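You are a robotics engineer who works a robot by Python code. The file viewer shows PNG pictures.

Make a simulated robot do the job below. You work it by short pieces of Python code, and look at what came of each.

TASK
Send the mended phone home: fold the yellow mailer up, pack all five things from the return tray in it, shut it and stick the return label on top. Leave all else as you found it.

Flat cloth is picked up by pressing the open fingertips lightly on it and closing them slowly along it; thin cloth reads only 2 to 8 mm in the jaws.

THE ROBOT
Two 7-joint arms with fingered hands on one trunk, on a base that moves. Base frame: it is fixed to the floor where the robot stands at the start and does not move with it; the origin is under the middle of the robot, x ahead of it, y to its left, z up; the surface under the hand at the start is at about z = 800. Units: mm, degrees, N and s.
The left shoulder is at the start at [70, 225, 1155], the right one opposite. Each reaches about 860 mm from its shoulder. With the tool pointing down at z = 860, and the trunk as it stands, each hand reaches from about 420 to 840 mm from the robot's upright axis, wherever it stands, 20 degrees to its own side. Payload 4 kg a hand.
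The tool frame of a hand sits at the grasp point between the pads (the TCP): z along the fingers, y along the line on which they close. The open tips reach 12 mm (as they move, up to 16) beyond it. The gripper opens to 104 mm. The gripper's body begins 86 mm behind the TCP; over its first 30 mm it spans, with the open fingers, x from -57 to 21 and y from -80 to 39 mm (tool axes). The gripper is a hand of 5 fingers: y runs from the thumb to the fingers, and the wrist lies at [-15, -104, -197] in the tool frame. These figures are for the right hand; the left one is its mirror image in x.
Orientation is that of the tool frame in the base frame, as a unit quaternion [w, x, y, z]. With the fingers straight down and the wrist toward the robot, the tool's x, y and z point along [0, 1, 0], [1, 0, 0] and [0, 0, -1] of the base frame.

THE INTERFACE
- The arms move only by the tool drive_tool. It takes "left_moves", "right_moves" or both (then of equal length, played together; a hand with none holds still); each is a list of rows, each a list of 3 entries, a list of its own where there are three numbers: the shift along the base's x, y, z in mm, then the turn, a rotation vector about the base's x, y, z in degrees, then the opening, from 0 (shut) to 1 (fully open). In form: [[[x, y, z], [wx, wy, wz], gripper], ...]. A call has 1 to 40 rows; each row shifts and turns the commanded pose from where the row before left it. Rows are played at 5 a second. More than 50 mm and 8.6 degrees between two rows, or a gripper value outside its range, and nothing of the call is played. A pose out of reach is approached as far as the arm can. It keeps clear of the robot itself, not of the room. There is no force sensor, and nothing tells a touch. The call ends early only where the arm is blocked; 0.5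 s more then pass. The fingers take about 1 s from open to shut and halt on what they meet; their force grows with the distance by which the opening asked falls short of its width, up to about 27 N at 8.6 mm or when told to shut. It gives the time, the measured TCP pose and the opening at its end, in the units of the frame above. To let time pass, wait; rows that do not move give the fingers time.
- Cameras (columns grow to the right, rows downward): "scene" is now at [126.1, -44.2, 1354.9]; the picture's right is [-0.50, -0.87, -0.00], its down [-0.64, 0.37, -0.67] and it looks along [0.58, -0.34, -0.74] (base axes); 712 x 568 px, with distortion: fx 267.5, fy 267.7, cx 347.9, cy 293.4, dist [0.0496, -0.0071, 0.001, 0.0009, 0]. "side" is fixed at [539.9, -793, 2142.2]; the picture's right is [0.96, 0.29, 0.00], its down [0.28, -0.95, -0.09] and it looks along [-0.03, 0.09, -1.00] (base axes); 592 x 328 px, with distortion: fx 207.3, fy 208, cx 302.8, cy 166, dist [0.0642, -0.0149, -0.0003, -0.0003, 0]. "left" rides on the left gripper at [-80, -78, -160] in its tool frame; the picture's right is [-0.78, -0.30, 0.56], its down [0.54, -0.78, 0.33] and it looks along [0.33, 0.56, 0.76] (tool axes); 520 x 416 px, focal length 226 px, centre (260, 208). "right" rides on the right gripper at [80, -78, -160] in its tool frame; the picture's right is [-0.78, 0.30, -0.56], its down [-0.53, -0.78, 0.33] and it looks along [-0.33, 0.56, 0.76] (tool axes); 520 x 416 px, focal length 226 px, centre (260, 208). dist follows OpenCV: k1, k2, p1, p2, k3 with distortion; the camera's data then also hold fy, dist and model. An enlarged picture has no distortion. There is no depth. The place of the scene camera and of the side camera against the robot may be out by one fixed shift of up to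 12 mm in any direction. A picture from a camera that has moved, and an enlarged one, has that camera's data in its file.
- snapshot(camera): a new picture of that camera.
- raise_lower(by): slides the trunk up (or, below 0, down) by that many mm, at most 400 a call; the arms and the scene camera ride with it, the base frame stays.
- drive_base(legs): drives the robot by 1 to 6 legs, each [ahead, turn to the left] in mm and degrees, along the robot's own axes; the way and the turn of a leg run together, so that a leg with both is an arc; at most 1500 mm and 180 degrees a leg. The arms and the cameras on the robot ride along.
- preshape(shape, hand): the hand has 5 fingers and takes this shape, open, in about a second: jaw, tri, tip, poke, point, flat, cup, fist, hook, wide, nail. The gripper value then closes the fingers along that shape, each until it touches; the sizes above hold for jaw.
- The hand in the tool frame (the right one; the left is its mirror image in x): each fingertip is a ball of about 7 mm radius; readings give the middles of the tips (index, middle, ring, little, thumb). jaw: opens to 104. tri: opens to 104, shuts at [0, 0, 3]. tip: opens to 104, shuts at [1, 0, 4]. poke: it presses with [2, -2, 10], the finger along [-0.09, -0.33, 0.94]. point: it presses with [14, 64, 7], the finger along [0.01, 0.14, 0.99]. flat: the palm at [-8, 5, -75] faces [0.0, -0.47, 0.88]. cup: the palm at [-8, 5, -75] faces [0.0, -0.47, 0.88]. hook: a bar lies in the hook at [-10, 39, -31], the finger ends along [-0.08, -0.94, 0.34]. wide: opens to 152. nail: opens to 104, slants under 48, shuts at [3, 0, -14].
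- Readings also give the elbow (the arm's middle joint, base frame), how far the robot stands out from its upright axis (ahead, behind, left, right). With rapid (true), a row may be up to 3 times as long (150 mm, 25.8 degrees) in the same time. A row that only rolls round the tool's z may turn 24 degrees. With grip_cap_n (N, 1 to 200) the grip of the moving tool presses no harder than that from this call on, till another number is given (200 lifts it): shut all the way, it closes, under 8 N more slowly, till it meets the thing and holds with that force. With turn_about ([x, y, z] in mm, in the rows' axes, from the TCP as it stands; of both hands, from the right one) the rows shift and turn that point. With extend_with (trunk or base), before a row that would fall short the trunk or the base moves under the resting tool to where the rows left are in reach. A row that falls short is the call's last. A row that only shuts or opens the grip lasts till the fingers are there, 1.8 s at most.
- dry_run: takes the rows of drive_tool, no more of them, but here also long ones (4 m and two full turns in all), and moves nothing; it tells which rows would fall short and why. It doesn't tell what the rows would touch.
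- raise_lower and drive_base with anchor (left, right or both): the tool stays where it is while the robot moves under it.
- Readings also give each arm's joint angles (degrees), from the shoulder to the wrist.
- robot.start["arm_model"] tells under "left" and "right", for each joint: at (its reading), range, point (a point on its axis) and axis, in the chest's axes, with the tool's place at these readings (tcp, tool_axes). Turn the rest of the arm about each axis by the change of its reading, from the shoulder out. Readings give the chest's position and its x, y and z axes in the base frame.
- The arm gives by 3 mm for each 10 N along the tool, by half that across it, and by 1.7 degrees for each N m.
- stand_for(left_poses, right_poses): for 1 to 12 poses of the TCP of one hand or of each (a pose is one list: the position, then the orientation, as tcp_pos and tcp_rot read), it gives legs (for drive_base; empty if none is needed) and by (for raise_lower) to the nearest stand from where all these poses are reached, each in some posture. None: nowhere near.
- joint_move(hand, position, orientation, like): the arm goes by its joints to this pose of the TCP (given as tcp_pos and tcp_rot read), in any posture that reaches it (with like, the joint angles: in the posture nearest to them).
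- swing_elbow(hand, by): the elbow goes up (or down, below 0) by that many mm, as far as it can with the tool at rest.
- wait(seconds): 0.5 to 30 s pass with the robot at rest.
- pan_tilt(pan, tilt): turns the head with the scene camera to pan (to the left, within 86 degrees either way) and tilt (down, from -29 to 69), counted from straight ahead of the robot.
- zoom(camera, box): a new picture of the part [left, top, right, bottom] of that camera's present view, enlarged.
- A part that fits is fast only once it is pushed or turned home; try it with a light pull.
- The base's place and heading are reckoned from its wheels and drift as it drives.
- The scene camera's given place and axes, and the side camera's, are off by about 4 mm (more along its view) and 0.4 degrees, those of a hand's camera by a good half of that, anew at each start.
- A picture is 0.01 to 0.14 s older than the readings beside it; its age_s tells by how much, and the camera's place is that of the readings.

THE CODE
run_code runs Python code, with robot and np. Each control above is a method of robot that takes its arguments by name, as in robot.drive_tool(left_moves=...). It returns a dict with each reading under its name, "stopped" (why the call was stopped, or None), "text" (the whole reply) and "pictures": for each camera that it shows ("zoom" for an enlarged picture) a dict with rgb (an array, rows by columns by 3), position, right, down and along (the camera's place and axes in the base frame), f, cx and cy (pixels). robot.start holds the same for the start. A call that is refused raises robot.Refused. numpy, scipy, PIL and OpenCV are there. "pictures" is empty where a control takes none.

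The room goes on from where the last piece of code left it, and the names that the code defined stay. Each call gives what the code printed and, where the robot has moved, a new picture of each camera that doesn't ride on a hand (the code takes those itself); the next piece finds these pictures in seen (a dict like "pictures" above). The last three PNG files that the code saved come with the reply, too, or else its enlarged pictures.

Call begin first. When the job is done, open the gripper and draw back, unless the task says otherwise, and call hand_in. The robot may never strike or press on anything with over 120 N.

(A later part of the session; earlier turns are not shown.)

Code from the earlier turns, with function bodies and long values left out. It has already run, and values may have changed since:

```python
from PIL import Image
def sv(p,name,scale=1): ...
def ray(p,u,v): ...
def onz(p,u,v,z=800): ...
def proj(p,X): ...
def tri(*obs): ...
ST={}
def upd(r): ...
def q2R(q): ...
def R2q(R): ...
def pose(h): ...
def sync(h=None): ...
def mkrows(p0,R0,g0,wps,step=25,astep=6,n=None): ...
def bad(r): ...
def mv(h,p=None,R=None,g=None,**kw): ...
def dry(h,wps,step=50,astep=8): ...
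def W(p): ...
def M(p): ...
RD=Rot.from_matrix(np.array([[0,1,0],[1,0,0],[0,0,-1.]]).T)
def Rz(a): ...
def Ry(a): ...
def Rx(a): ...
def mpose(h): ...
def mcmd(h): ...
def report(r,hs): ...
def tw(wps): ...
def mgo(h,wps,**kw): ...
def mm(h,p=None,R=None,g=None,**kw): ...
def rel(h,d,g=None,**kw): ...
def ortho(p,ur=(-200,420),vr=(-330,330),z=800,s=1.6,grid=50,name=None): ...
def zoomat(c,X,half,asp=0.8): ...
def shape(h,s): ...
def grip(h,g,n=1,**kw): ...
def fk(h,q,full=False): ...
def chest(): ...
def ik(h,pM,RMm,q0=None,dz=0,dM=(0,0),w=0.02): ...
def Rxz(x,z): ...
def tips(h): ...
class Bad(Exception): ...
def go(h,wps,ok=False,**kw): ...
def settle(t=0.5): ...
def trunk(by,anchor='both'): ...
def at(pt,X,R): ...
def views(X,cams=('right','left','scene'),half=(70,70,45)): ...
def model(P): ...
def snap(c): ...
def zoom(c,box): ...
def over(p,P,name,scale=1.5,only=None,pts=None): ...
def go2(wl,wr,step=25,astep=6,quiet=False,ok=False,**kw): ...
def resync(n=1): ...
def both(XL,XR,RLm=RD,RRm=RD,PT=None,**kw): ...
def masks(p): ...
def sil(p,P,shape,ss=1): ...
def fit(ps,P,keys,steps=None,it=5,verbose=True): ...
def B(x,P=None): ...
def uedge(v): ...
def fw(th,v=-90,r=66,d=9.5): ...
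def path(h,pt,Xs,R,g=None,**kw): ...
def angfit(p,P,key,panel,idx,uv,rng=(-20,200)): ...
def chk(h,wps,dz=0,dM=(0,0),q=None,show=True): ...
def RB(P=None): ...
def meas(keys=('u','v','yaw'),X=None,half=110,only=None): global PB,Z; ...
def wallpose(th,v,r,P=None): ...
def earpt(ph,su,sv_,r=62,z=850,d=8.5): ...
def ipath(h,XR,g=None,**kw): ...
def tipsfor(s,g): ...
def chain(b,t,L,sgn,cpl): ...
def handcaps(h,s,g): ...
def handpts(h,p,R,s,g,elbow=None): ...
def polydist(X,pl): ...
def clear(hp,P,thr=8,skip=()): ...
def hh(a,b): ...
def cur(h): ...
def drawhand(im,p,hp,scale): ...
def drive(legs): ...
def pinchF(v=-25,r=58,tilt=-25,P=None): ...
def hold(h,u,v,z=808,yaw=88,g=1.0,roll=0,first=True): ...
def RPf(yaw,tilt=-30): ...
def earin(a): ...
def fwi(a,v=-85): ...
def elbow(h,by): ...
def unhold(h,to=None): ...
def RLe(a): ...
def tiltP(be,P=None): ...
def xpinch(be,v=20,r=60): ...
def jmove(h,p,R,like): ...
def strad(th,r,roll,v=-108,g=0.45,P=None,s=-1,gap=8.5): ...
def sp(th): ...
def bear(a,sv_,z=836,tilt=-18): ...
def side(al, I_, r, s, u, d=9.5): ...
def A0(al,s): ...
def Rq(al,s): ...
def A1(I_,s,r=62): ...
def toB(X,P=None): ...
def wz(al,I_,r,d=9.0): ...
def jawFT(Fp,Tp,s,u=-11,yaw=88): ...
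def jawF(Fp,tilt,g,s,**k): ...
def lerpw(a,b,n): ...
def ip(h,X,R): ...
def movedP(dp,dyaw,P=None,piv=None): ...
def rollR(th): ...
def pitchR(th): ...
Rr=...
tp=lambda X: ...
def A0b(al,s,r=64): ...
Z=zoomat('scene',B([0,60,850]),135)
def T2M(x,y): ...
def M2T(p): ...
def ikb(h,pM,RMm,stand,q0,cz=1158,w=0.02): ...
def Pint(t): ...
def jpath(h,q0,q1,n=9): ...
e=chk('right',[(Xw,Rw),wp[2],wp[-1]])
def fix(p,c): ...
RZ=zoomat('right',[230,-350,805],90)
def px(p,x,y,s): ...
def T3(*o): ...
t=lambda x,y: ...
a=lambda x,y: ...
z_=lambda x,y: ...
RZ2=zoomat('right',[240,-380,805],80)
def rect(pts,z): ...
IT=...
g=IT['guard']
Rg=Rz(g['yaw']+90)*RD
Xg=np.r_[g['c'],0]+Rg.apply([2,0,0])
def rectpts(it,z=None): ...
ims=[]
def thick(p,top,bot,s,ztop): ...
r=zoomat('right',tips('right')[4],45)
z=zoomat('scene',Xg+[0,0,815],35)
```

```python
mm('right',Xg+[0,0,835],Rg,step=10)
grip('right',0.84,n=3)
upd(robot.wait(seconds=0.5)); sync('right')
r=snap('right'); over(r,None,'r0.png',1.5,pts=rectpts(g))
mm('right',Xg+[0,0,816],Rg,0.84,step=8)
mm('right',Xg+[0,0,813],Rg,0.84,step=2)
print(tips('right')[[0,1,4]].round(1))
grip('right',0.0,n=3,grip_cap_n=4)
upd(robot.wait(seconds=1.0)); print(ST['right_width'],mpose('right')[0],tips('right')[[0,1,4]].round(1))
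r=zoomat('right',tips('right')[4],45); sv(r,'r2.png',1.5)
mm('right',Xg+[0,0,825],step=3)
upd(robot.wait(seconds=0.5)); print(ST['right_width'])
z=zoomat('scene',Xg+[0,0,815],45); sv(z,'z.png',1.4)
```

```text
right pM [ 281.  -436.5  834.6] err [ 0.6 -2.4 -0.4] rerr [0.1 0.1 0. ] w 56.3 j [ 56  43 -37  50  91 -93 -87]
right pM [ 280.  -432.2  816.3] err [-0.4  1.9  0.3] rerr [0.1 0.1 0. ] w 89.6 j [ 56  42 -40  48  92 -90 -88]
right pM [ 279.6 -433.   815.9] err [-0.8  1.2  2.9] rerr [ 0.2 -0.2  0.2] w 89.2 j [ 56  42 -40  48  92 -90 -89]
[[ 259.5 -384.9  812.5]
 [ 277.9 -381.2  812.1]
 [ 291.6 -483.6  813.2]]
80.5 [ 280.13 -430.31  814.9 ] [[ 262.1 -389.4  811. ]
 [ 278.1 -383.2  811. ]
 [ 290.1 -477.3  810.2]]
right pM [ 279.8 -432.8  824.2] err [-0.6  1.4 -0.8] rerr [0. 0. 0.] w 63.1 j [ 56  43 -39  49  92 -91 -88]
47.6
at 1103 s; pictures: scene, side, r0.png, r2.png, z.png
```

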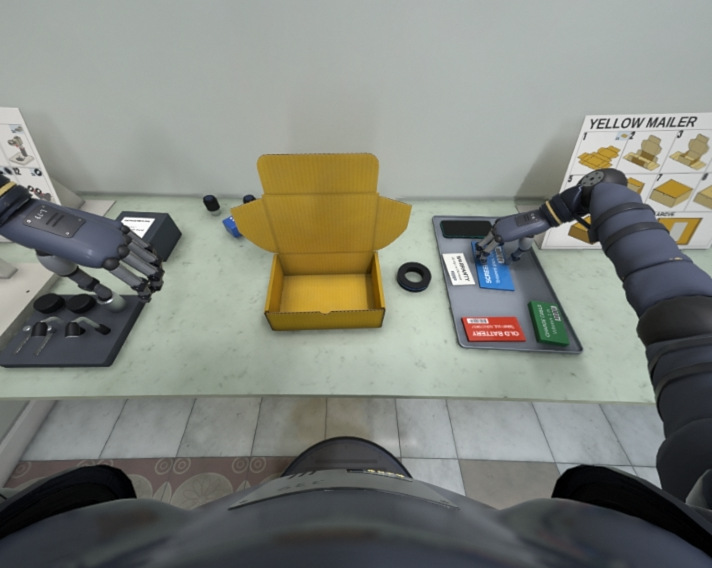

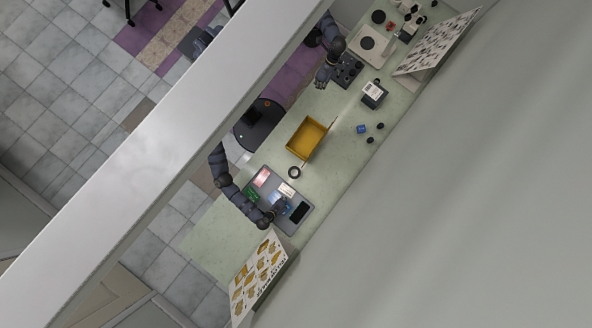

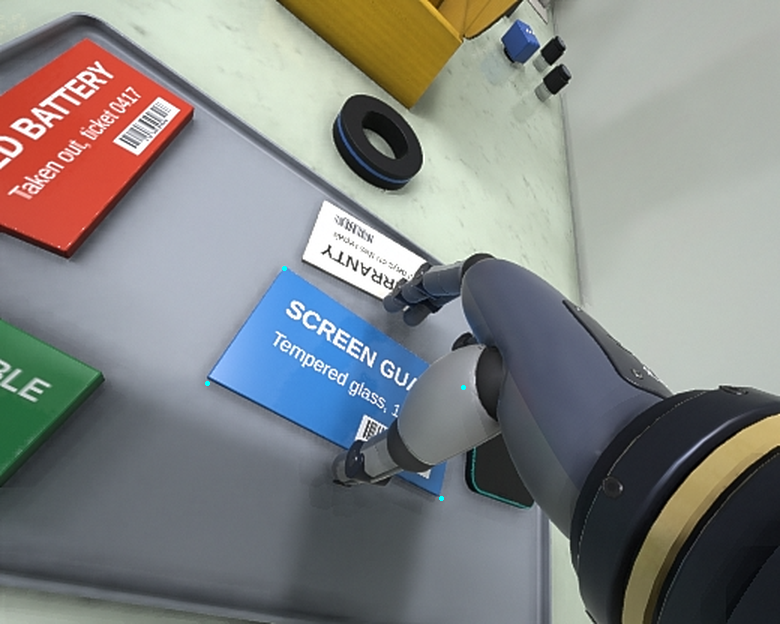

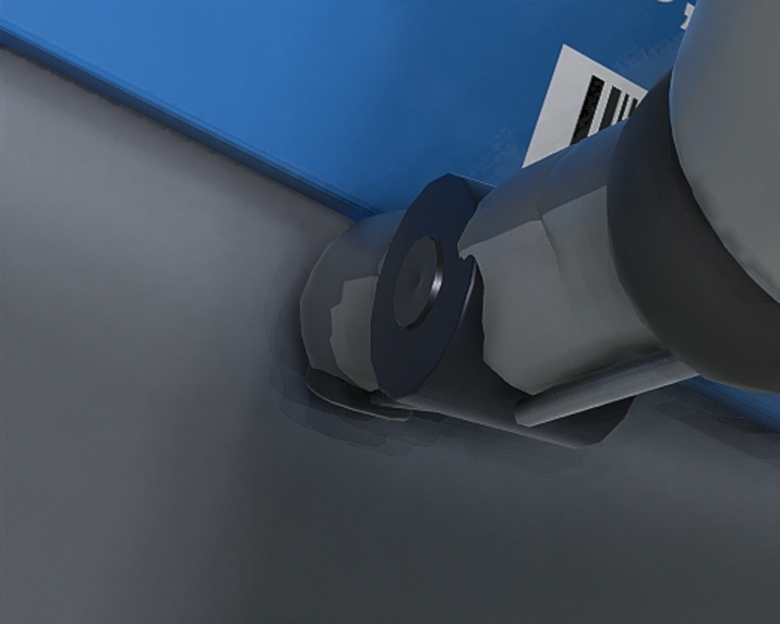

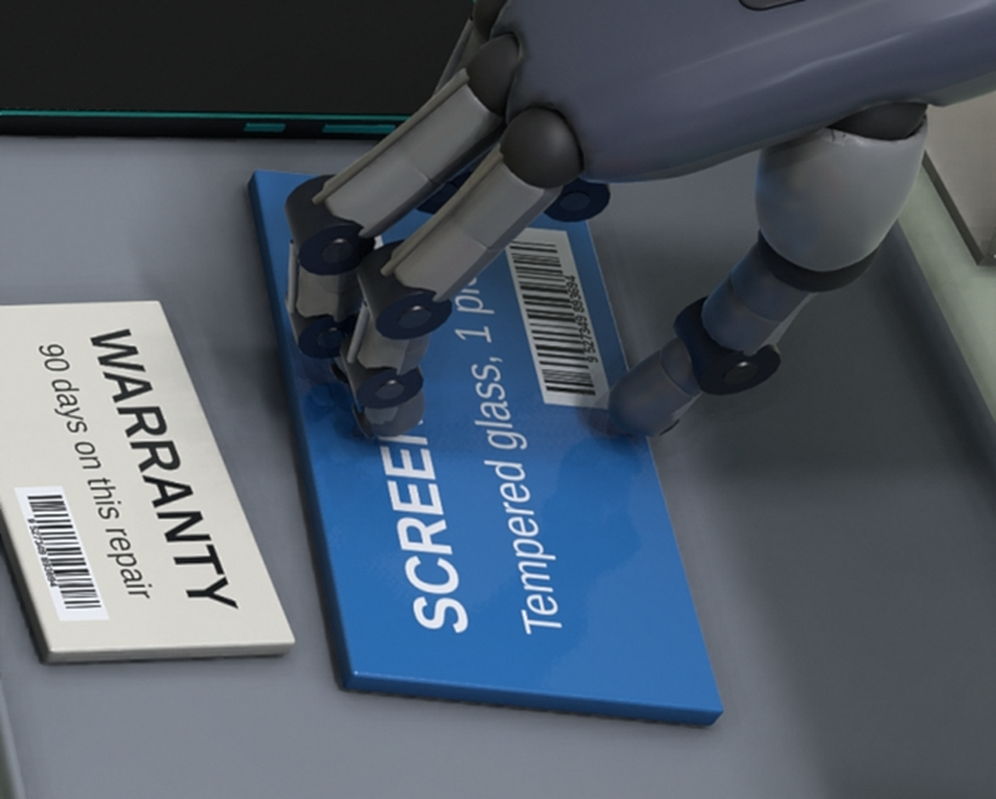

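```python
mm('right',Xg+[0,0,870],Rg,step=15)
shape('right','tip'); grip('right',0.86,n=3,grip_cap_n=200)
upd(robot.wait(seconds=0.5)); sync('right')
ft=np.array(ST['right_fingertips']); print(ft.round(1).tolist())
TM=np.array([0.5,0,3.5])
def touch(h,X,R,z0,zmin,thr=1.6,pt=TM):
    mm(h,at(pt,np.r_[X[:2],z0],R),R,step=8,astep=4,quiet=True); upd(robot.wait(seconds=0.5))
    e0=mpose(h)[0][2]-mcmd(h)[0][2]; z=z0
    while z>zmin:
        z-=1; mm(h,at(pt,np.r_[X[:2],z],R),R,quiet=True)
        e=mpose(h)[0][2]-mcmd(h)[0][2]-e0
        if e>thr: break
    upd(robot.wait(seconds=0.5))
    print('cmd z',z,'e0',round(e0,1),'e',round(mpose(h)[0][2]-mcmd(h)[0][2]-e0,1),'tips z',tips(h)[:,2].round(1))
    return z
Xc=np.r_[g['c'],0]+Rg.apply([0,0.7,0])
for lean in (0,20,40):
    R=Rg*Ry(-lean)
    print(lean,R.apply([0,0,-1]).round(2))
    mm('right',at(TM,Xc+[0,0,840],R),R,step=15,astep=5,quiet=True)
    touch('right',Xc,R,816,803)
    mm('right',at(TM,Xc+[0,0,840],R),R,step=15,quiet=True)
z=zoomat('scene',Xg+[0,0,850],70); sv(z,'z.png',1.4)
```

```text
right pM [ 278.5 -430.8  870.5] err [-2.   3.3  0.5] rerr [ 0.1  0.1 -0.1] w 0.3 j [ 59  45 -38  54  92 -94 -83]
[[-0.5, 50.5, 4.1], [-8.3, -4.6, -46.7], [-24.4, -7.1, -55.1], [-37.5, -9.4, -60.9], [0.5, -53.6, 2.5]]
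0 [0. 0. 1.]
cmd z 809 e0 -0.7 e 2.8 tips z [809.7 869.6 876.2 882.7 810. ]
20 [-0.33 -0.07  0.94]
cmd z 809 e0 -0.3 e 2.0 tips z [811.  861.8 874.6 885.  811.1]
40 [-0.63 -0.14  0.77]
cmd z 809 e0 -0.4 e 2.4 tips z [811.1 855.7 872.3 884.9 813.1]
at 1132 s; pictures: scene, side, z.png
```

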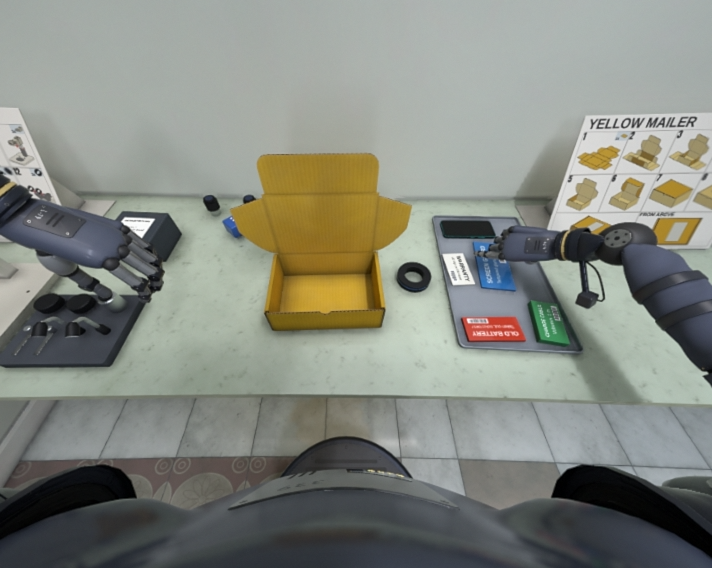

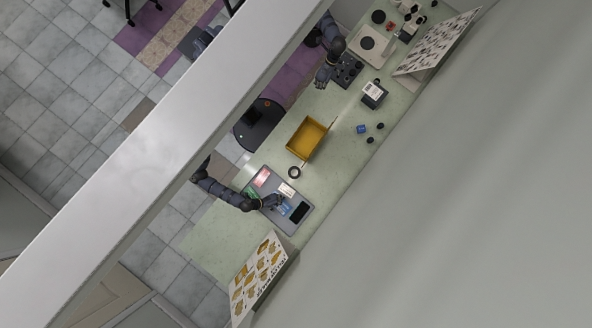

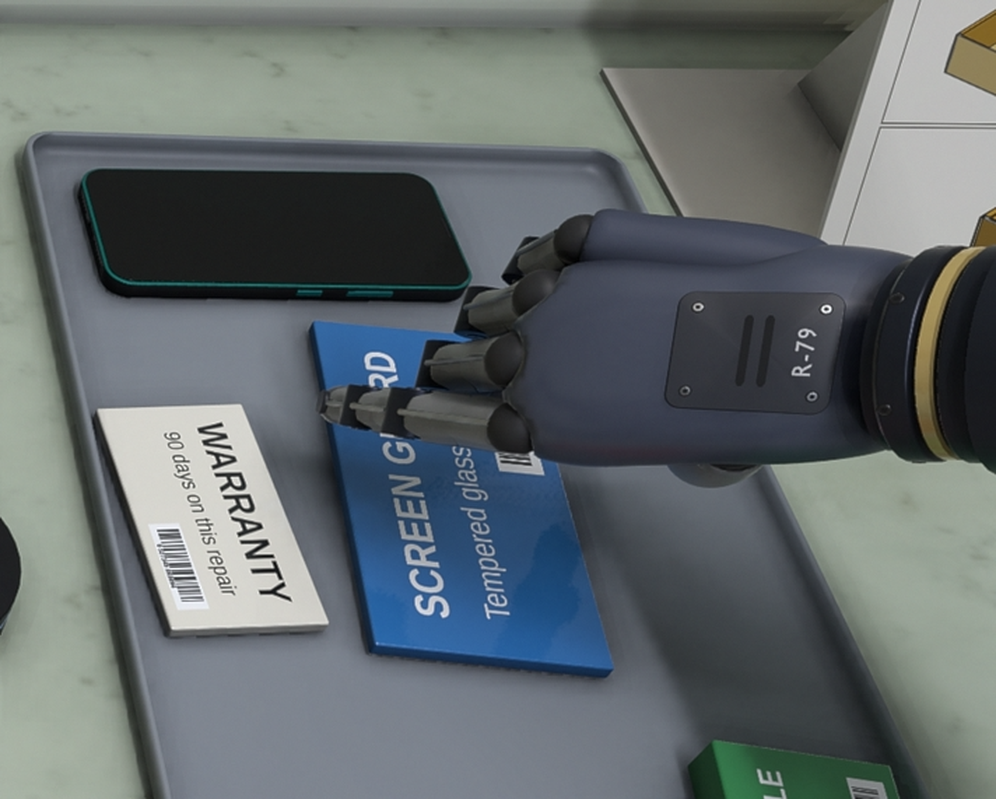

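```python
mm('right',at(TM,Xc+[0,0,840],Rg),Rg,step=15,astep=5,quiet=True)
upd(robot.wait(seconds=0.5)); sync('right')
def pr(h='right'): print('w',ST[h+'_width'],'err',(mpose(h)[0]-mcmd(h)[0]).round(1),'tips',tips(h)[[0,4]].round(1).tolist())
mm('right',at(TM,Xc+[0,0,815],Rg),Rg,step=8,quiet=True)
mm('right',at(TM,Xc+[0,0,809.5],Rg),Rg,step=2,quiet=True); pr()
grip('right',0.68,n=3,grip_cap_n=8); pr()
upd(robot.wait(seconds=1.5)); pr()
for z in (811.5,813.5,816,820,830):
    mm('right',at(TM,Xc+[0,0,z],Rg),Rg,step=2,quiet=True); pr()
z=zoomat('scene',Xg+[0,0,815],45); sv(z,'z.png',1.4)
```

```text
w 88.6 err [ 0.8 -1.   0.9] tips [[271.7, -382.7, 810.7], [294.8, -485.6, 810.6]]
w 74.3 err [0.2 0.7 1.8] tips [[273.7, -388.5, 810.4], [292.2, -475.2, 812.4]]
w 74.2 err [0.2 0.7 1.8] tips [[273.8, -388.5, 810.5], [292.2, -475.2, 812.3]]
w 74.2 err [0.2 0.7 0. ] tips [[273.8, -388.5, 810.6], [292.1, -475.2, 812.6]]
w 70.8 err [-0.8  0.2  1.7] tips [[272.6, -392.3, 814.9], [290.2, -472.9, 815.8]]
w 66.5 err [1.1 0.1 0.4] tips [[275.6, -394.5, 816.6], [292.4, -472.1, 818.4]]
w 71.6 err [-0.5 -0.1 -0.1] tips [[273.5, -392.6, 818.8], [291.0, -474.2, 820.2]]
w 71.8 err [ 0.5 -0.4 -0.3] tips [[274.5, -392.9, 828.6], [293.0, -475.1, 830.9]]
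at 1143 s; pictures: scene, side, z.png
```

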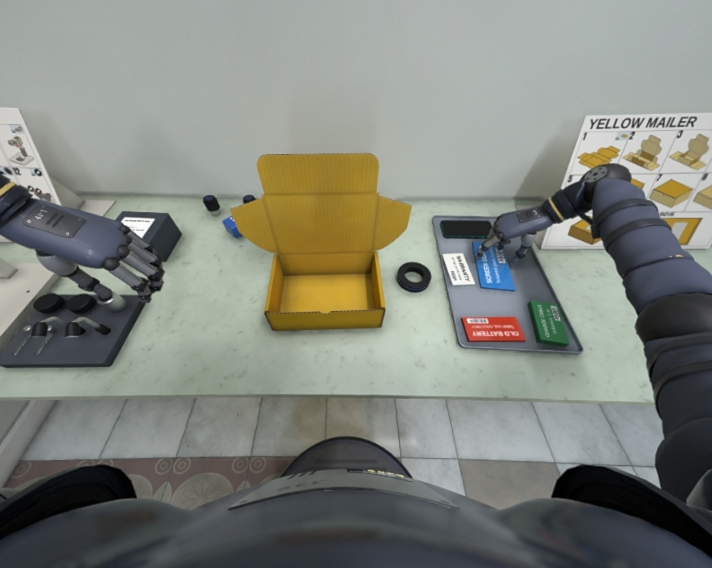

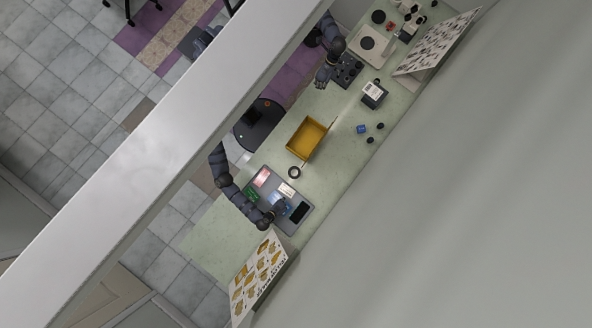

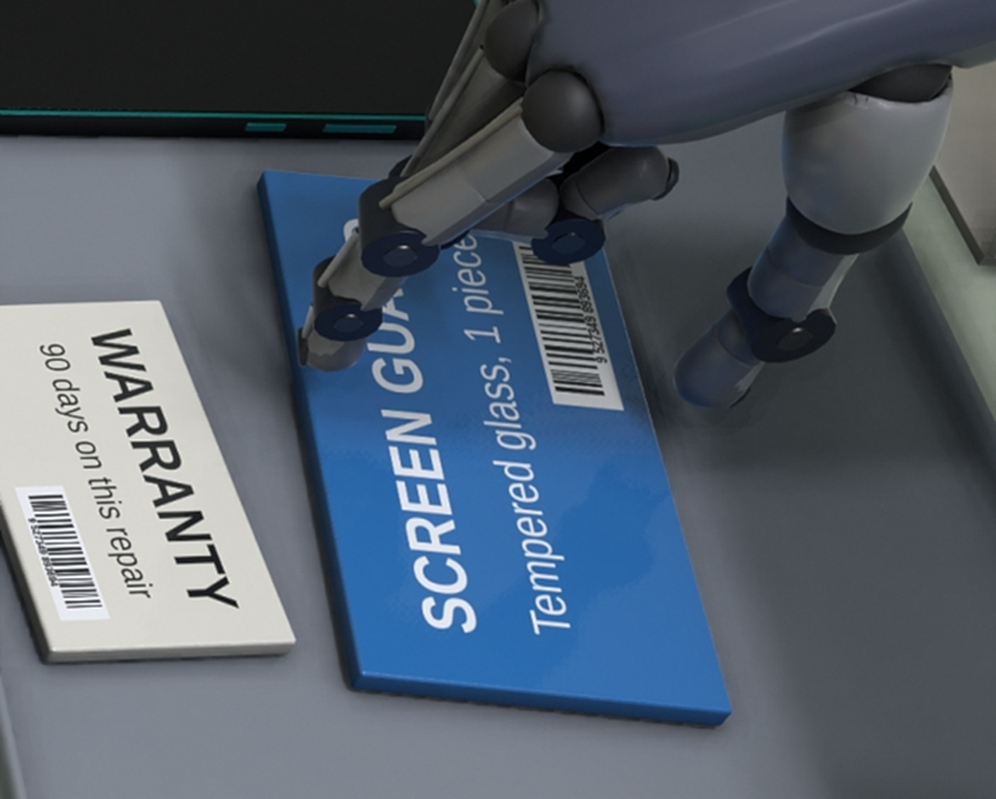

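```python
def trial(shp,cap,zc,tilt=0,gask=0.6,g0=0.86,X=None,R0=None,lift=8,wmin=74,wait=2.0):
    X=Xc if X is None else X; R0=Rg if R0 is None else R0
    R=R0*Rx(tilt)
    if ST['right_shape']!=shp: shape('right',shp)
    mm('right',at(TM,X+[0,0,826],R),R,g0,step=10,quiet=True,grip_cap_n=200); grip('right',g0,n=2)
    upd(robot.wait(seconds=0.5)); sync('right')
    mm('right',at(TM,X+[0,0,814],R),R,step=6,quiet=True)
    mm('right',at(TM,X+[0,0,zc],R),R,step=2,quiet=True); print('--',shp,cap,zc,tilt); pr()
    grip('right',gask,n=3,grip_cap_n=cap); upd(robot.wait(seconds=wait)); pr()
    mm('right',at(TM,X+[0,0,zc+lift],R),R,step=1.5,quiet=True); upd(robot.wait(seconds=1.0)); pr()
    ok=ST['right_width']>wmin
    if not ok: mm('right',at(TM,X+[0,0,826],R),R,step=10,quiet=True)
    return ok
print(ST['right_shape'])
ok=trial('tip',2,810.0,0)
if not ok: ok=trial('tri',3,810.0,1)
z=zoomat('scene',Xg+[0,0,815],45); sv(z,'z.png',1.4)
```

```text
tip
-- tip 2 810.0 0
w 90.8 err [ 0.1  1.4 -0.2] tips [[271.7, -380.4, 809.8], [294.1, -483.7, 810.4]]
w 79.7 err [-0.3  3.3  2.5] tips [[274.1, -385.6, 811.8], [292.9, -474.7, 812.9]]
w 74.8 err [ 0.5  1.3 -1.3] tips [[273.6, -388.3, 816.2], [292.4, -476.5, 817.6]]
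at 1152 s; pictures: scene, side, z.png
```

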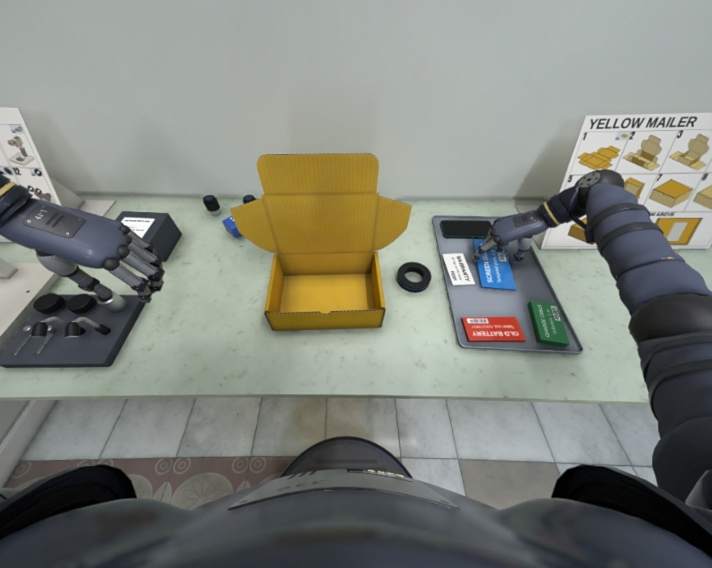

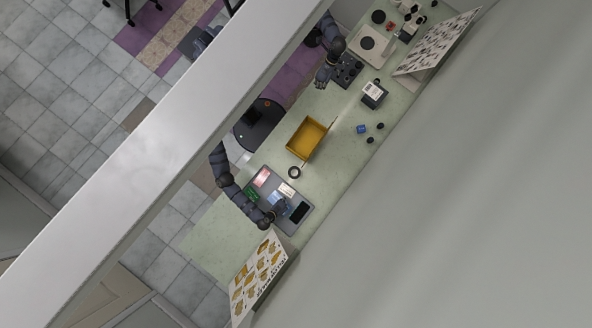

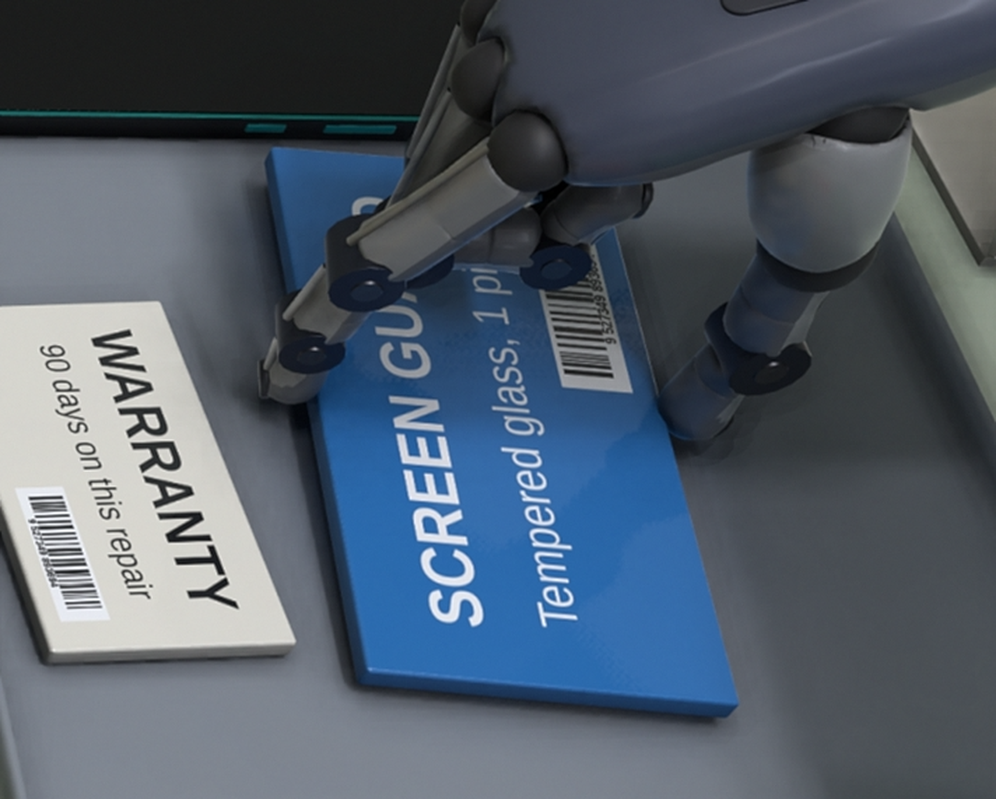

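```python
mm('right',at(TM,Xc+[0,0,811],Rg),Rg,step=2,quiet=True)
grip('right',0.86,n=3); mm('right',at(TM,Xc+[0,0,835],Rg),Rg,step=10,quiet=True)
ok=trial('tri',3,810.0,0,g0=0.84,lift=12)
z=zoomat('scene',Xg+[0,0,815],45); sv(z,'z.png',1.4)
r=snap('right'); over(r,None,'r.png',1.5,pts=rectpts(g))
```

```text
-- tri 3 810.0 0
w 86.5 err [0.1 1.4 1.8] tips [[263.5, -385.0, 811.8], [293.8, -482.3, 812.7]]
w 77.2 err [-0.1  1.7  2.3] tips [[264.6, -390.4, 811.5], [292.2, -476.2, 812.7]]
w 62.1 err [-1.2  1.3 -0.2] tips [[264.9, -396.1, 821.2], [289.8, -469.5, 821.9]]
at 1168 s; pictures: scene, side, z.png, r.png
```

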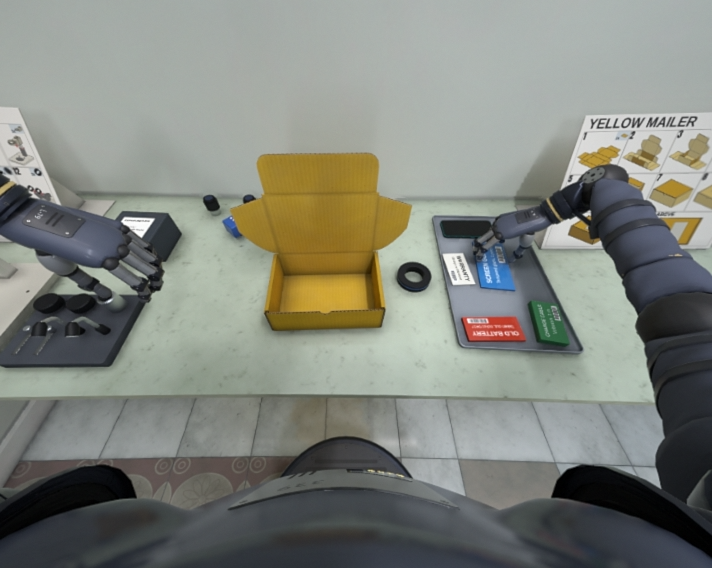

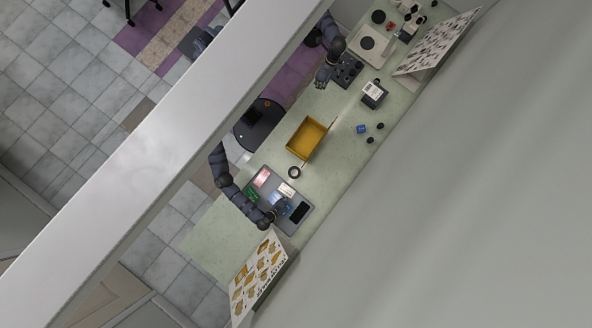

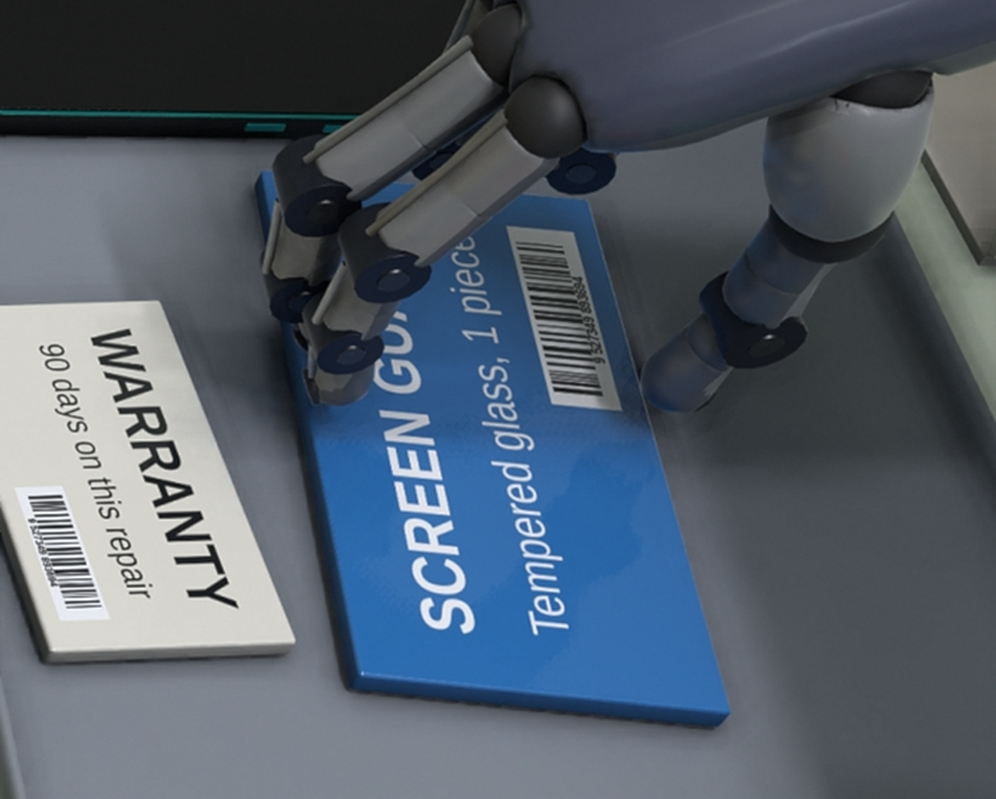

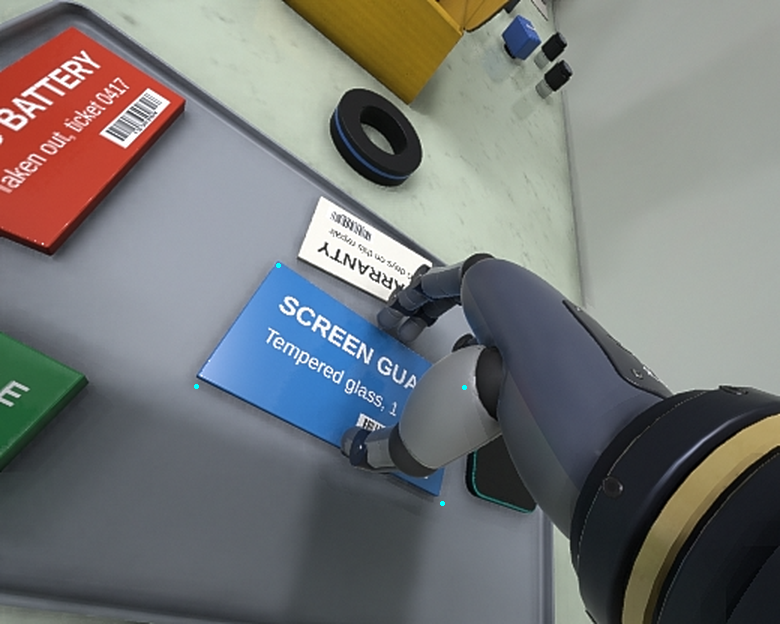

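```python
ax=Rz(g['yaw']).apply([1,0,0])
Xe=Xc+ax*35+Rg.apply([0,1.0,0])
ok=trial('tip',2,809.5,-0.7,g0=0.86,X=Xe,lift=11)
z=zoomat('scene',Xg+[0,0,815],45); sv(z,'z.png',1.4)
r=snap('right'); over(r,None,'r.png',1.5,pts=rectpts(g))
```

```text
-- tip 2 809.5 -0.7
w 90.3 err [0.  0.7 1.1] tips [[305.6, -372.6, 810.4], [327.3, -475.2, 810.9]]
w 74.2 err [1.1 0.5 1.5] tips [[308.6, -380.2, 810.9], [327.6, -470.0, 811.6]]
w 73.7 err [ 0.  -0.1  0. ] tips [[307.6, -380.8, 820.7], [326.5, -470.6, 820.8]]
at 1180 s; pictures: scene, side, z.png, r.png
```

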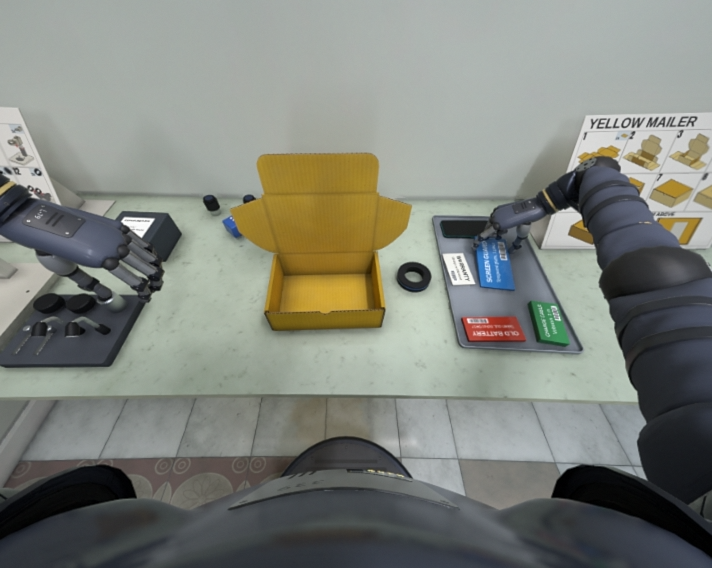

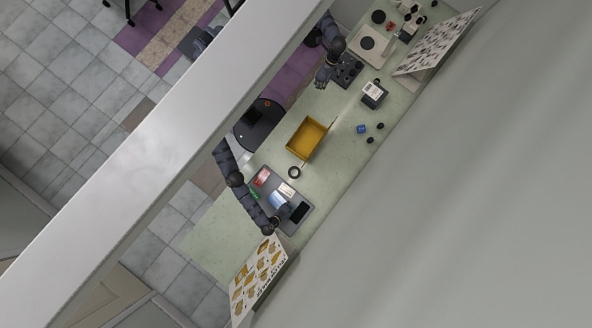

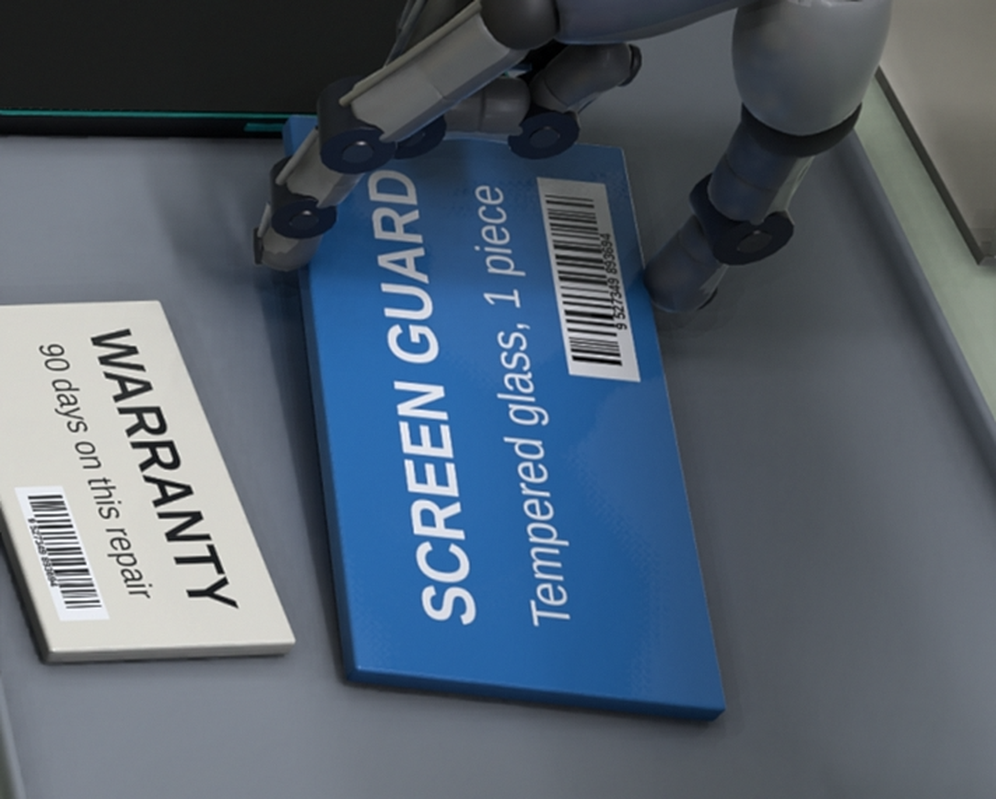

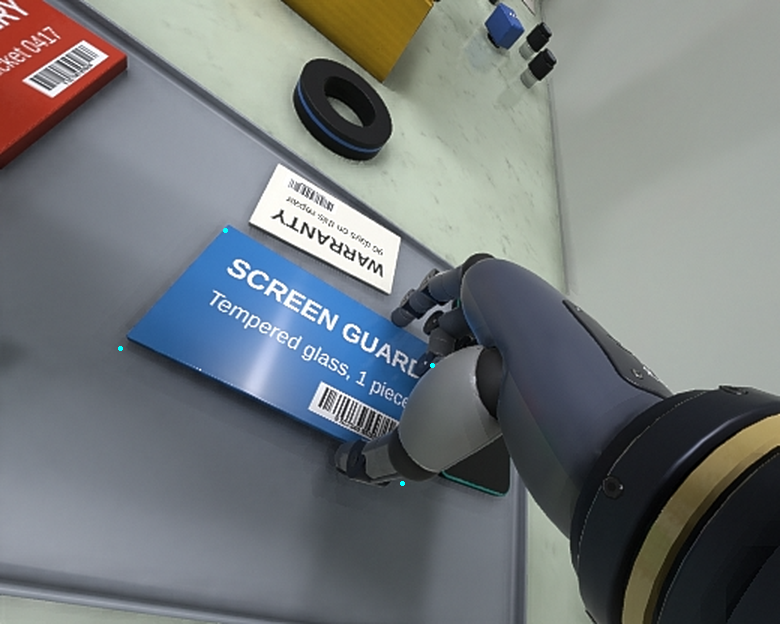

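```python
R=Rg*Rx(-0.7); R2=Rg*Ry(-6)*Rx(-0.7)
Xn=Xe+ax*52+Rg.apply([0,6,0])
wp=[(at(TM,Xn+[0,0,824],R2),R2,0.6),(at(TM,Xn+[0,0,817.5],R2),R2,0.6)]
e=chk('right',wp); assert e<1
mgo('right',wp[:1],step=4,astep=1); pr()
mgo('right',wp[1:],step=2); pr()
grip('right',0.86,n=3)
mm('right',at(TM,Xn-ax*30+[0,0,880],R2),R2,step=12)
upd(robot.wait(seconds=0.5))
Z=zoomat('scene',Xg+[30,0,815],55); sv(Z,'z.png',1.4)
Rr=snap('right'); sv(Rr,'r.png',2)
```

```text
right [ 366. -408.  828.] [  75   26  -43    7   86  -84 -111] 11.7 elbow [  60. -486. 1086.] wrist [ 364. -511. 1027.]
right [ 366. -408.  821.] [  75   26  -43    7   86  -84 -111] 12.5 elbow [  60. -486. 1082.] wrist [ 363. -511. 1021.]
Traceback (most recent call last):
  File "code149", line 4, in <module>
    e=chk('right',wp); assert e<1
                              ^^^
AssertionError
at 1180 s; pictures: none, as the robot has not moved
```

```python
R2=Rg*Ry(-20)*Rx(-0.7)
Xn=Xe+ax*50+Rg.apply([0,5,0])
wp=[(at(TM,Xn+[0,0,824],R2),R2,0.6),(at(TM,Xn+[0,0,817.5],R2),R2,0.6)]
e=chk('right',wp); assert e<1
mgo('right',wp[:1],step=4,astep=1.5); pr()
Z=zoomat('scene',Xg+[30,0,815],55); sv(Z,'z0.png',1.2)
mgo('right',wp[1:],step=2); pr()
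grip('right',0.86,n=3)
mm('right',at(TM,Xn-ax*60+[0,0,890],R2),R2,step=12)
upd(robot.wait(seconds=0.5))
Z=zoomat('scene',Xg+[30,0,815],55); sv(Z,'z.png',1.4)
Rr=snap('right'); sv(Rr,'r.png',2)
```

```text
right [ 363. -409.  827.] [  59   37  -36   40   89  -77 -104] 0.0 elbow [  26. -561. 1024.] wrist [ 334. -525. 1017.]
right [ 363. -409.  821.] [  59   37  -36   39   89  -76 -105] 0.0 elbow [  26. -559. 1023.] wrist [ 334. -525. 1010.]
right pM [ 363.9 -409.2  828.9] err [0.6 0.  1.4] rerr [-0.1  0.2  0.1] w 63.5 j [  60   37  -36   39   88  -77 -104]
w 63.5 err [0.6 0.  1.4] tips [[356.9, -371.0, 825.5], [373.5, -446.8, 826.2]]
right pM [ 363.6 -407.   826.5] err [0.3 2.2 5.5] rerr [ 0.2  0.1 -0. ] w 62.5 j [  60   37  -36   38   88  -77 -105]
w 62.5 err [0.3 2.2 5.5] tips [[356.3, -369.9, 824.2], [374.7, -444.3, 823.1]]
right pM [ 305.8 -422.2  893.9] err [ 1.1 -0.2  0.4] rerr [-0.1  0.2  0.1] w 89.9 j [ 51  51 -33  69  93 -79 -87]
at 1188 s; pictures: scene, side, z0.png, z.png, r.png
```

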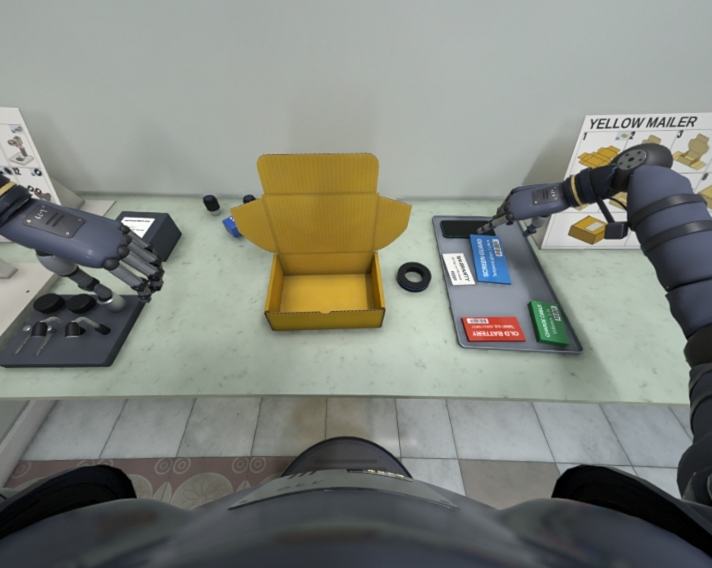

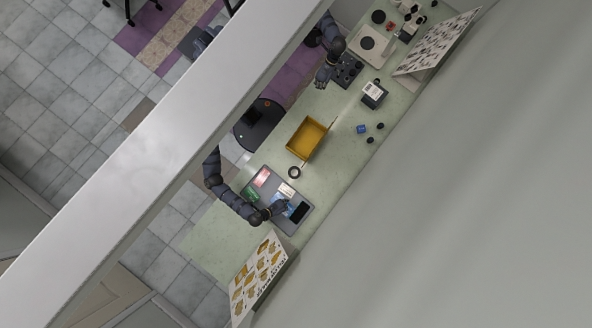

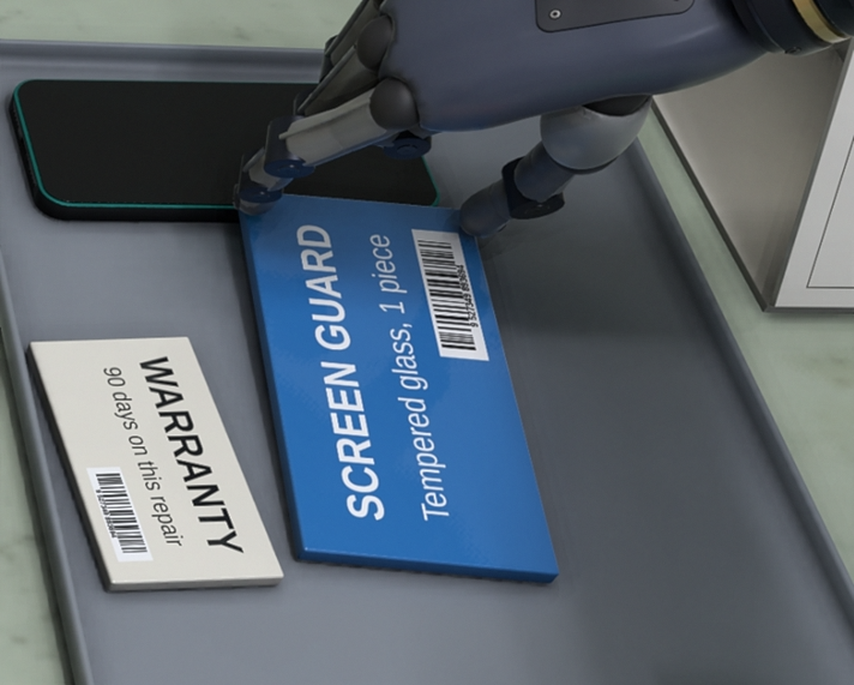

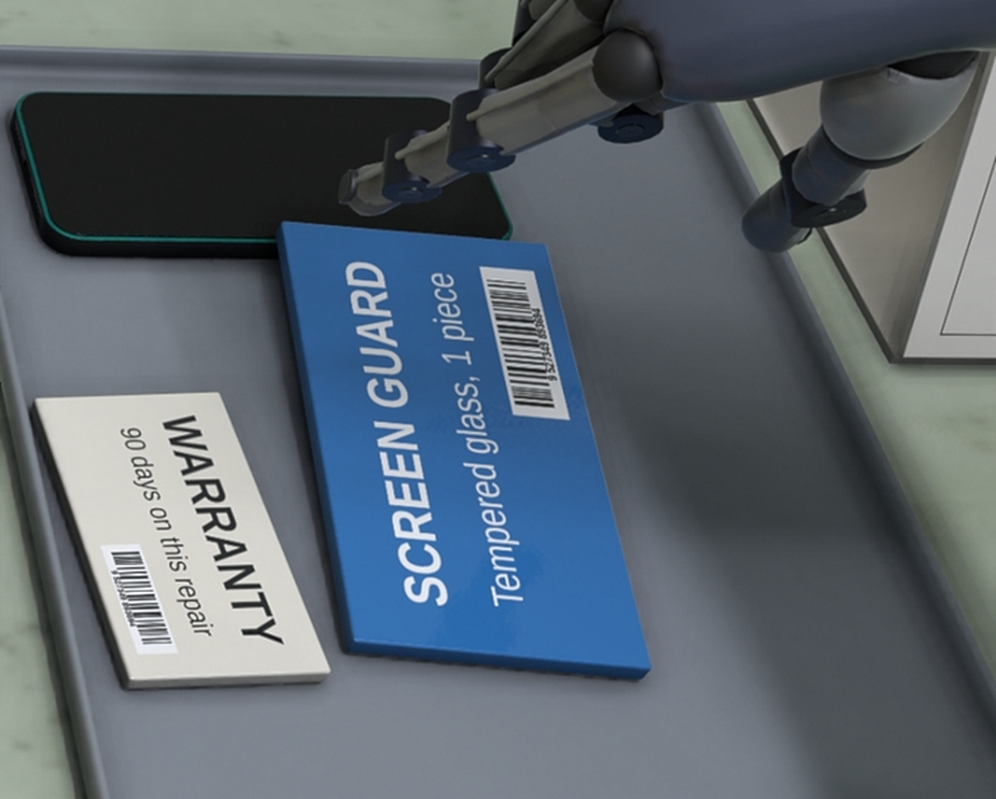

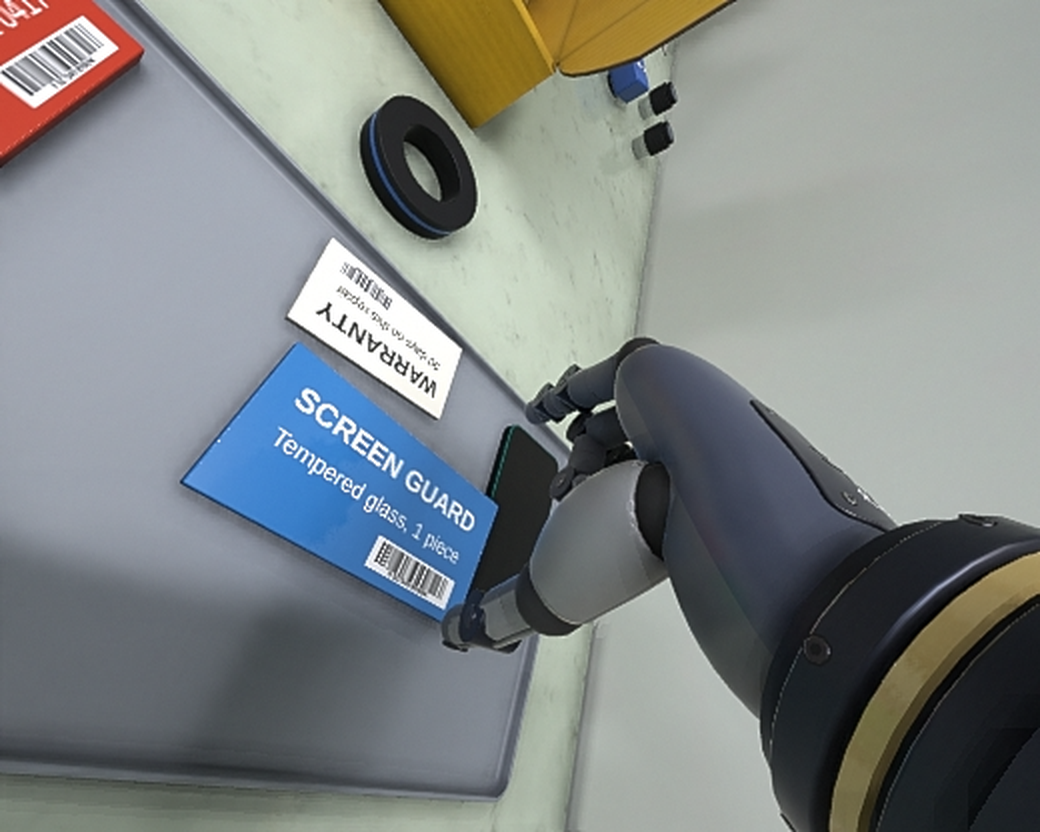

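```python
zz=lambda x,y:px(Z,x,y,1.4); rr=lambda x,y:px(Rr,x,y,2)
nl=T3(zz(351,640),rr(296,343)); nr=T3(zz(650,668),rr(181,482)); fl=T3(zz(281,222),rr(498,506)); print(nl,nr,fl)
nl=M(onz(*rr(296,343),809)); nr=M(onz(*rr(181,482),809)); fl=M(onz(*rr(498,506),817.3)); print(nl,nr,fl)
a=fl-nl; b=nl-nr; print(np.linalg.norm(a),np.linalg.norm(b),np.degrees(np.arctan2(a[1],a[0])),np.degrees(np.arctan2(b[1],b[0])))
cg=(fl+nr)/2; print(cg)
IT['guard'].update(c=cg[:2],yaw=(np.degrees(np.arctan2(a[1],a[0]))*2+np.degrees(np.arctan2(b[1],b[0]))-90)/3)
```

```text
(array([ 213. , -400.8,  806.8]), [0.0, 0.0]) (array([ 229.5, -477.2,  807.6]), [0.5, 0.5]) (array([ 365.6, -366.3,  815.6]), [0.4, 0.4])
[ 212.84 -402.13  809.  ] [ 229.59 -477.15  809.  ] [ 364.66 -367.34  817.3 ]
155.98239694668823 76.86542532481742 12.908741420471268 102.59189965758728
[ 297.13 -422.24  813.15]
at 1188 s; pictures: none, as the robot has not moved
```

```python
g=IT['guard']; Rg=Rz(g['yaw']+90)*RD; ax=Rz(g['yaw']).apply([1,0,0])
Xc=np.r_[g['c'],0]+ax*4
mm('right',at(TM,Xc+[0,0,870],Rg),Rg,step=12,astep=4,quiet=True)
ok=trial('tri',4,810.5,-0.7,g0=0.82,X=Xc,R0=Rg*Ry(-2),lift=14,wmin=68,gask=0.55)
Z=zoomat('scene',Xg+[30,0,815],55); sv(Z,'z.png',1.4)
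Rr=snap('right'); sv(Rr,'r.png',2)
```

```text
-- tri 4 810.5 -0.7
w 84.2 err [-0.7  1.7  0.9] tips [[281.8, -372.9, 811.2], [312.7, -469.7, 811.3]]
w 75.7 err [-0.7  1.8  1.2] tips [[281.7, -379.3, 810.5], [311.8, -465.2, 811.2]]
w 73.7 err [-0.9 -0.5  0.3] tips [[281.8, -381.5, 824.7], [311.9, -466.0, 825.8]]
at 1201 s; pictures: scene, side, z.png, r.png
```

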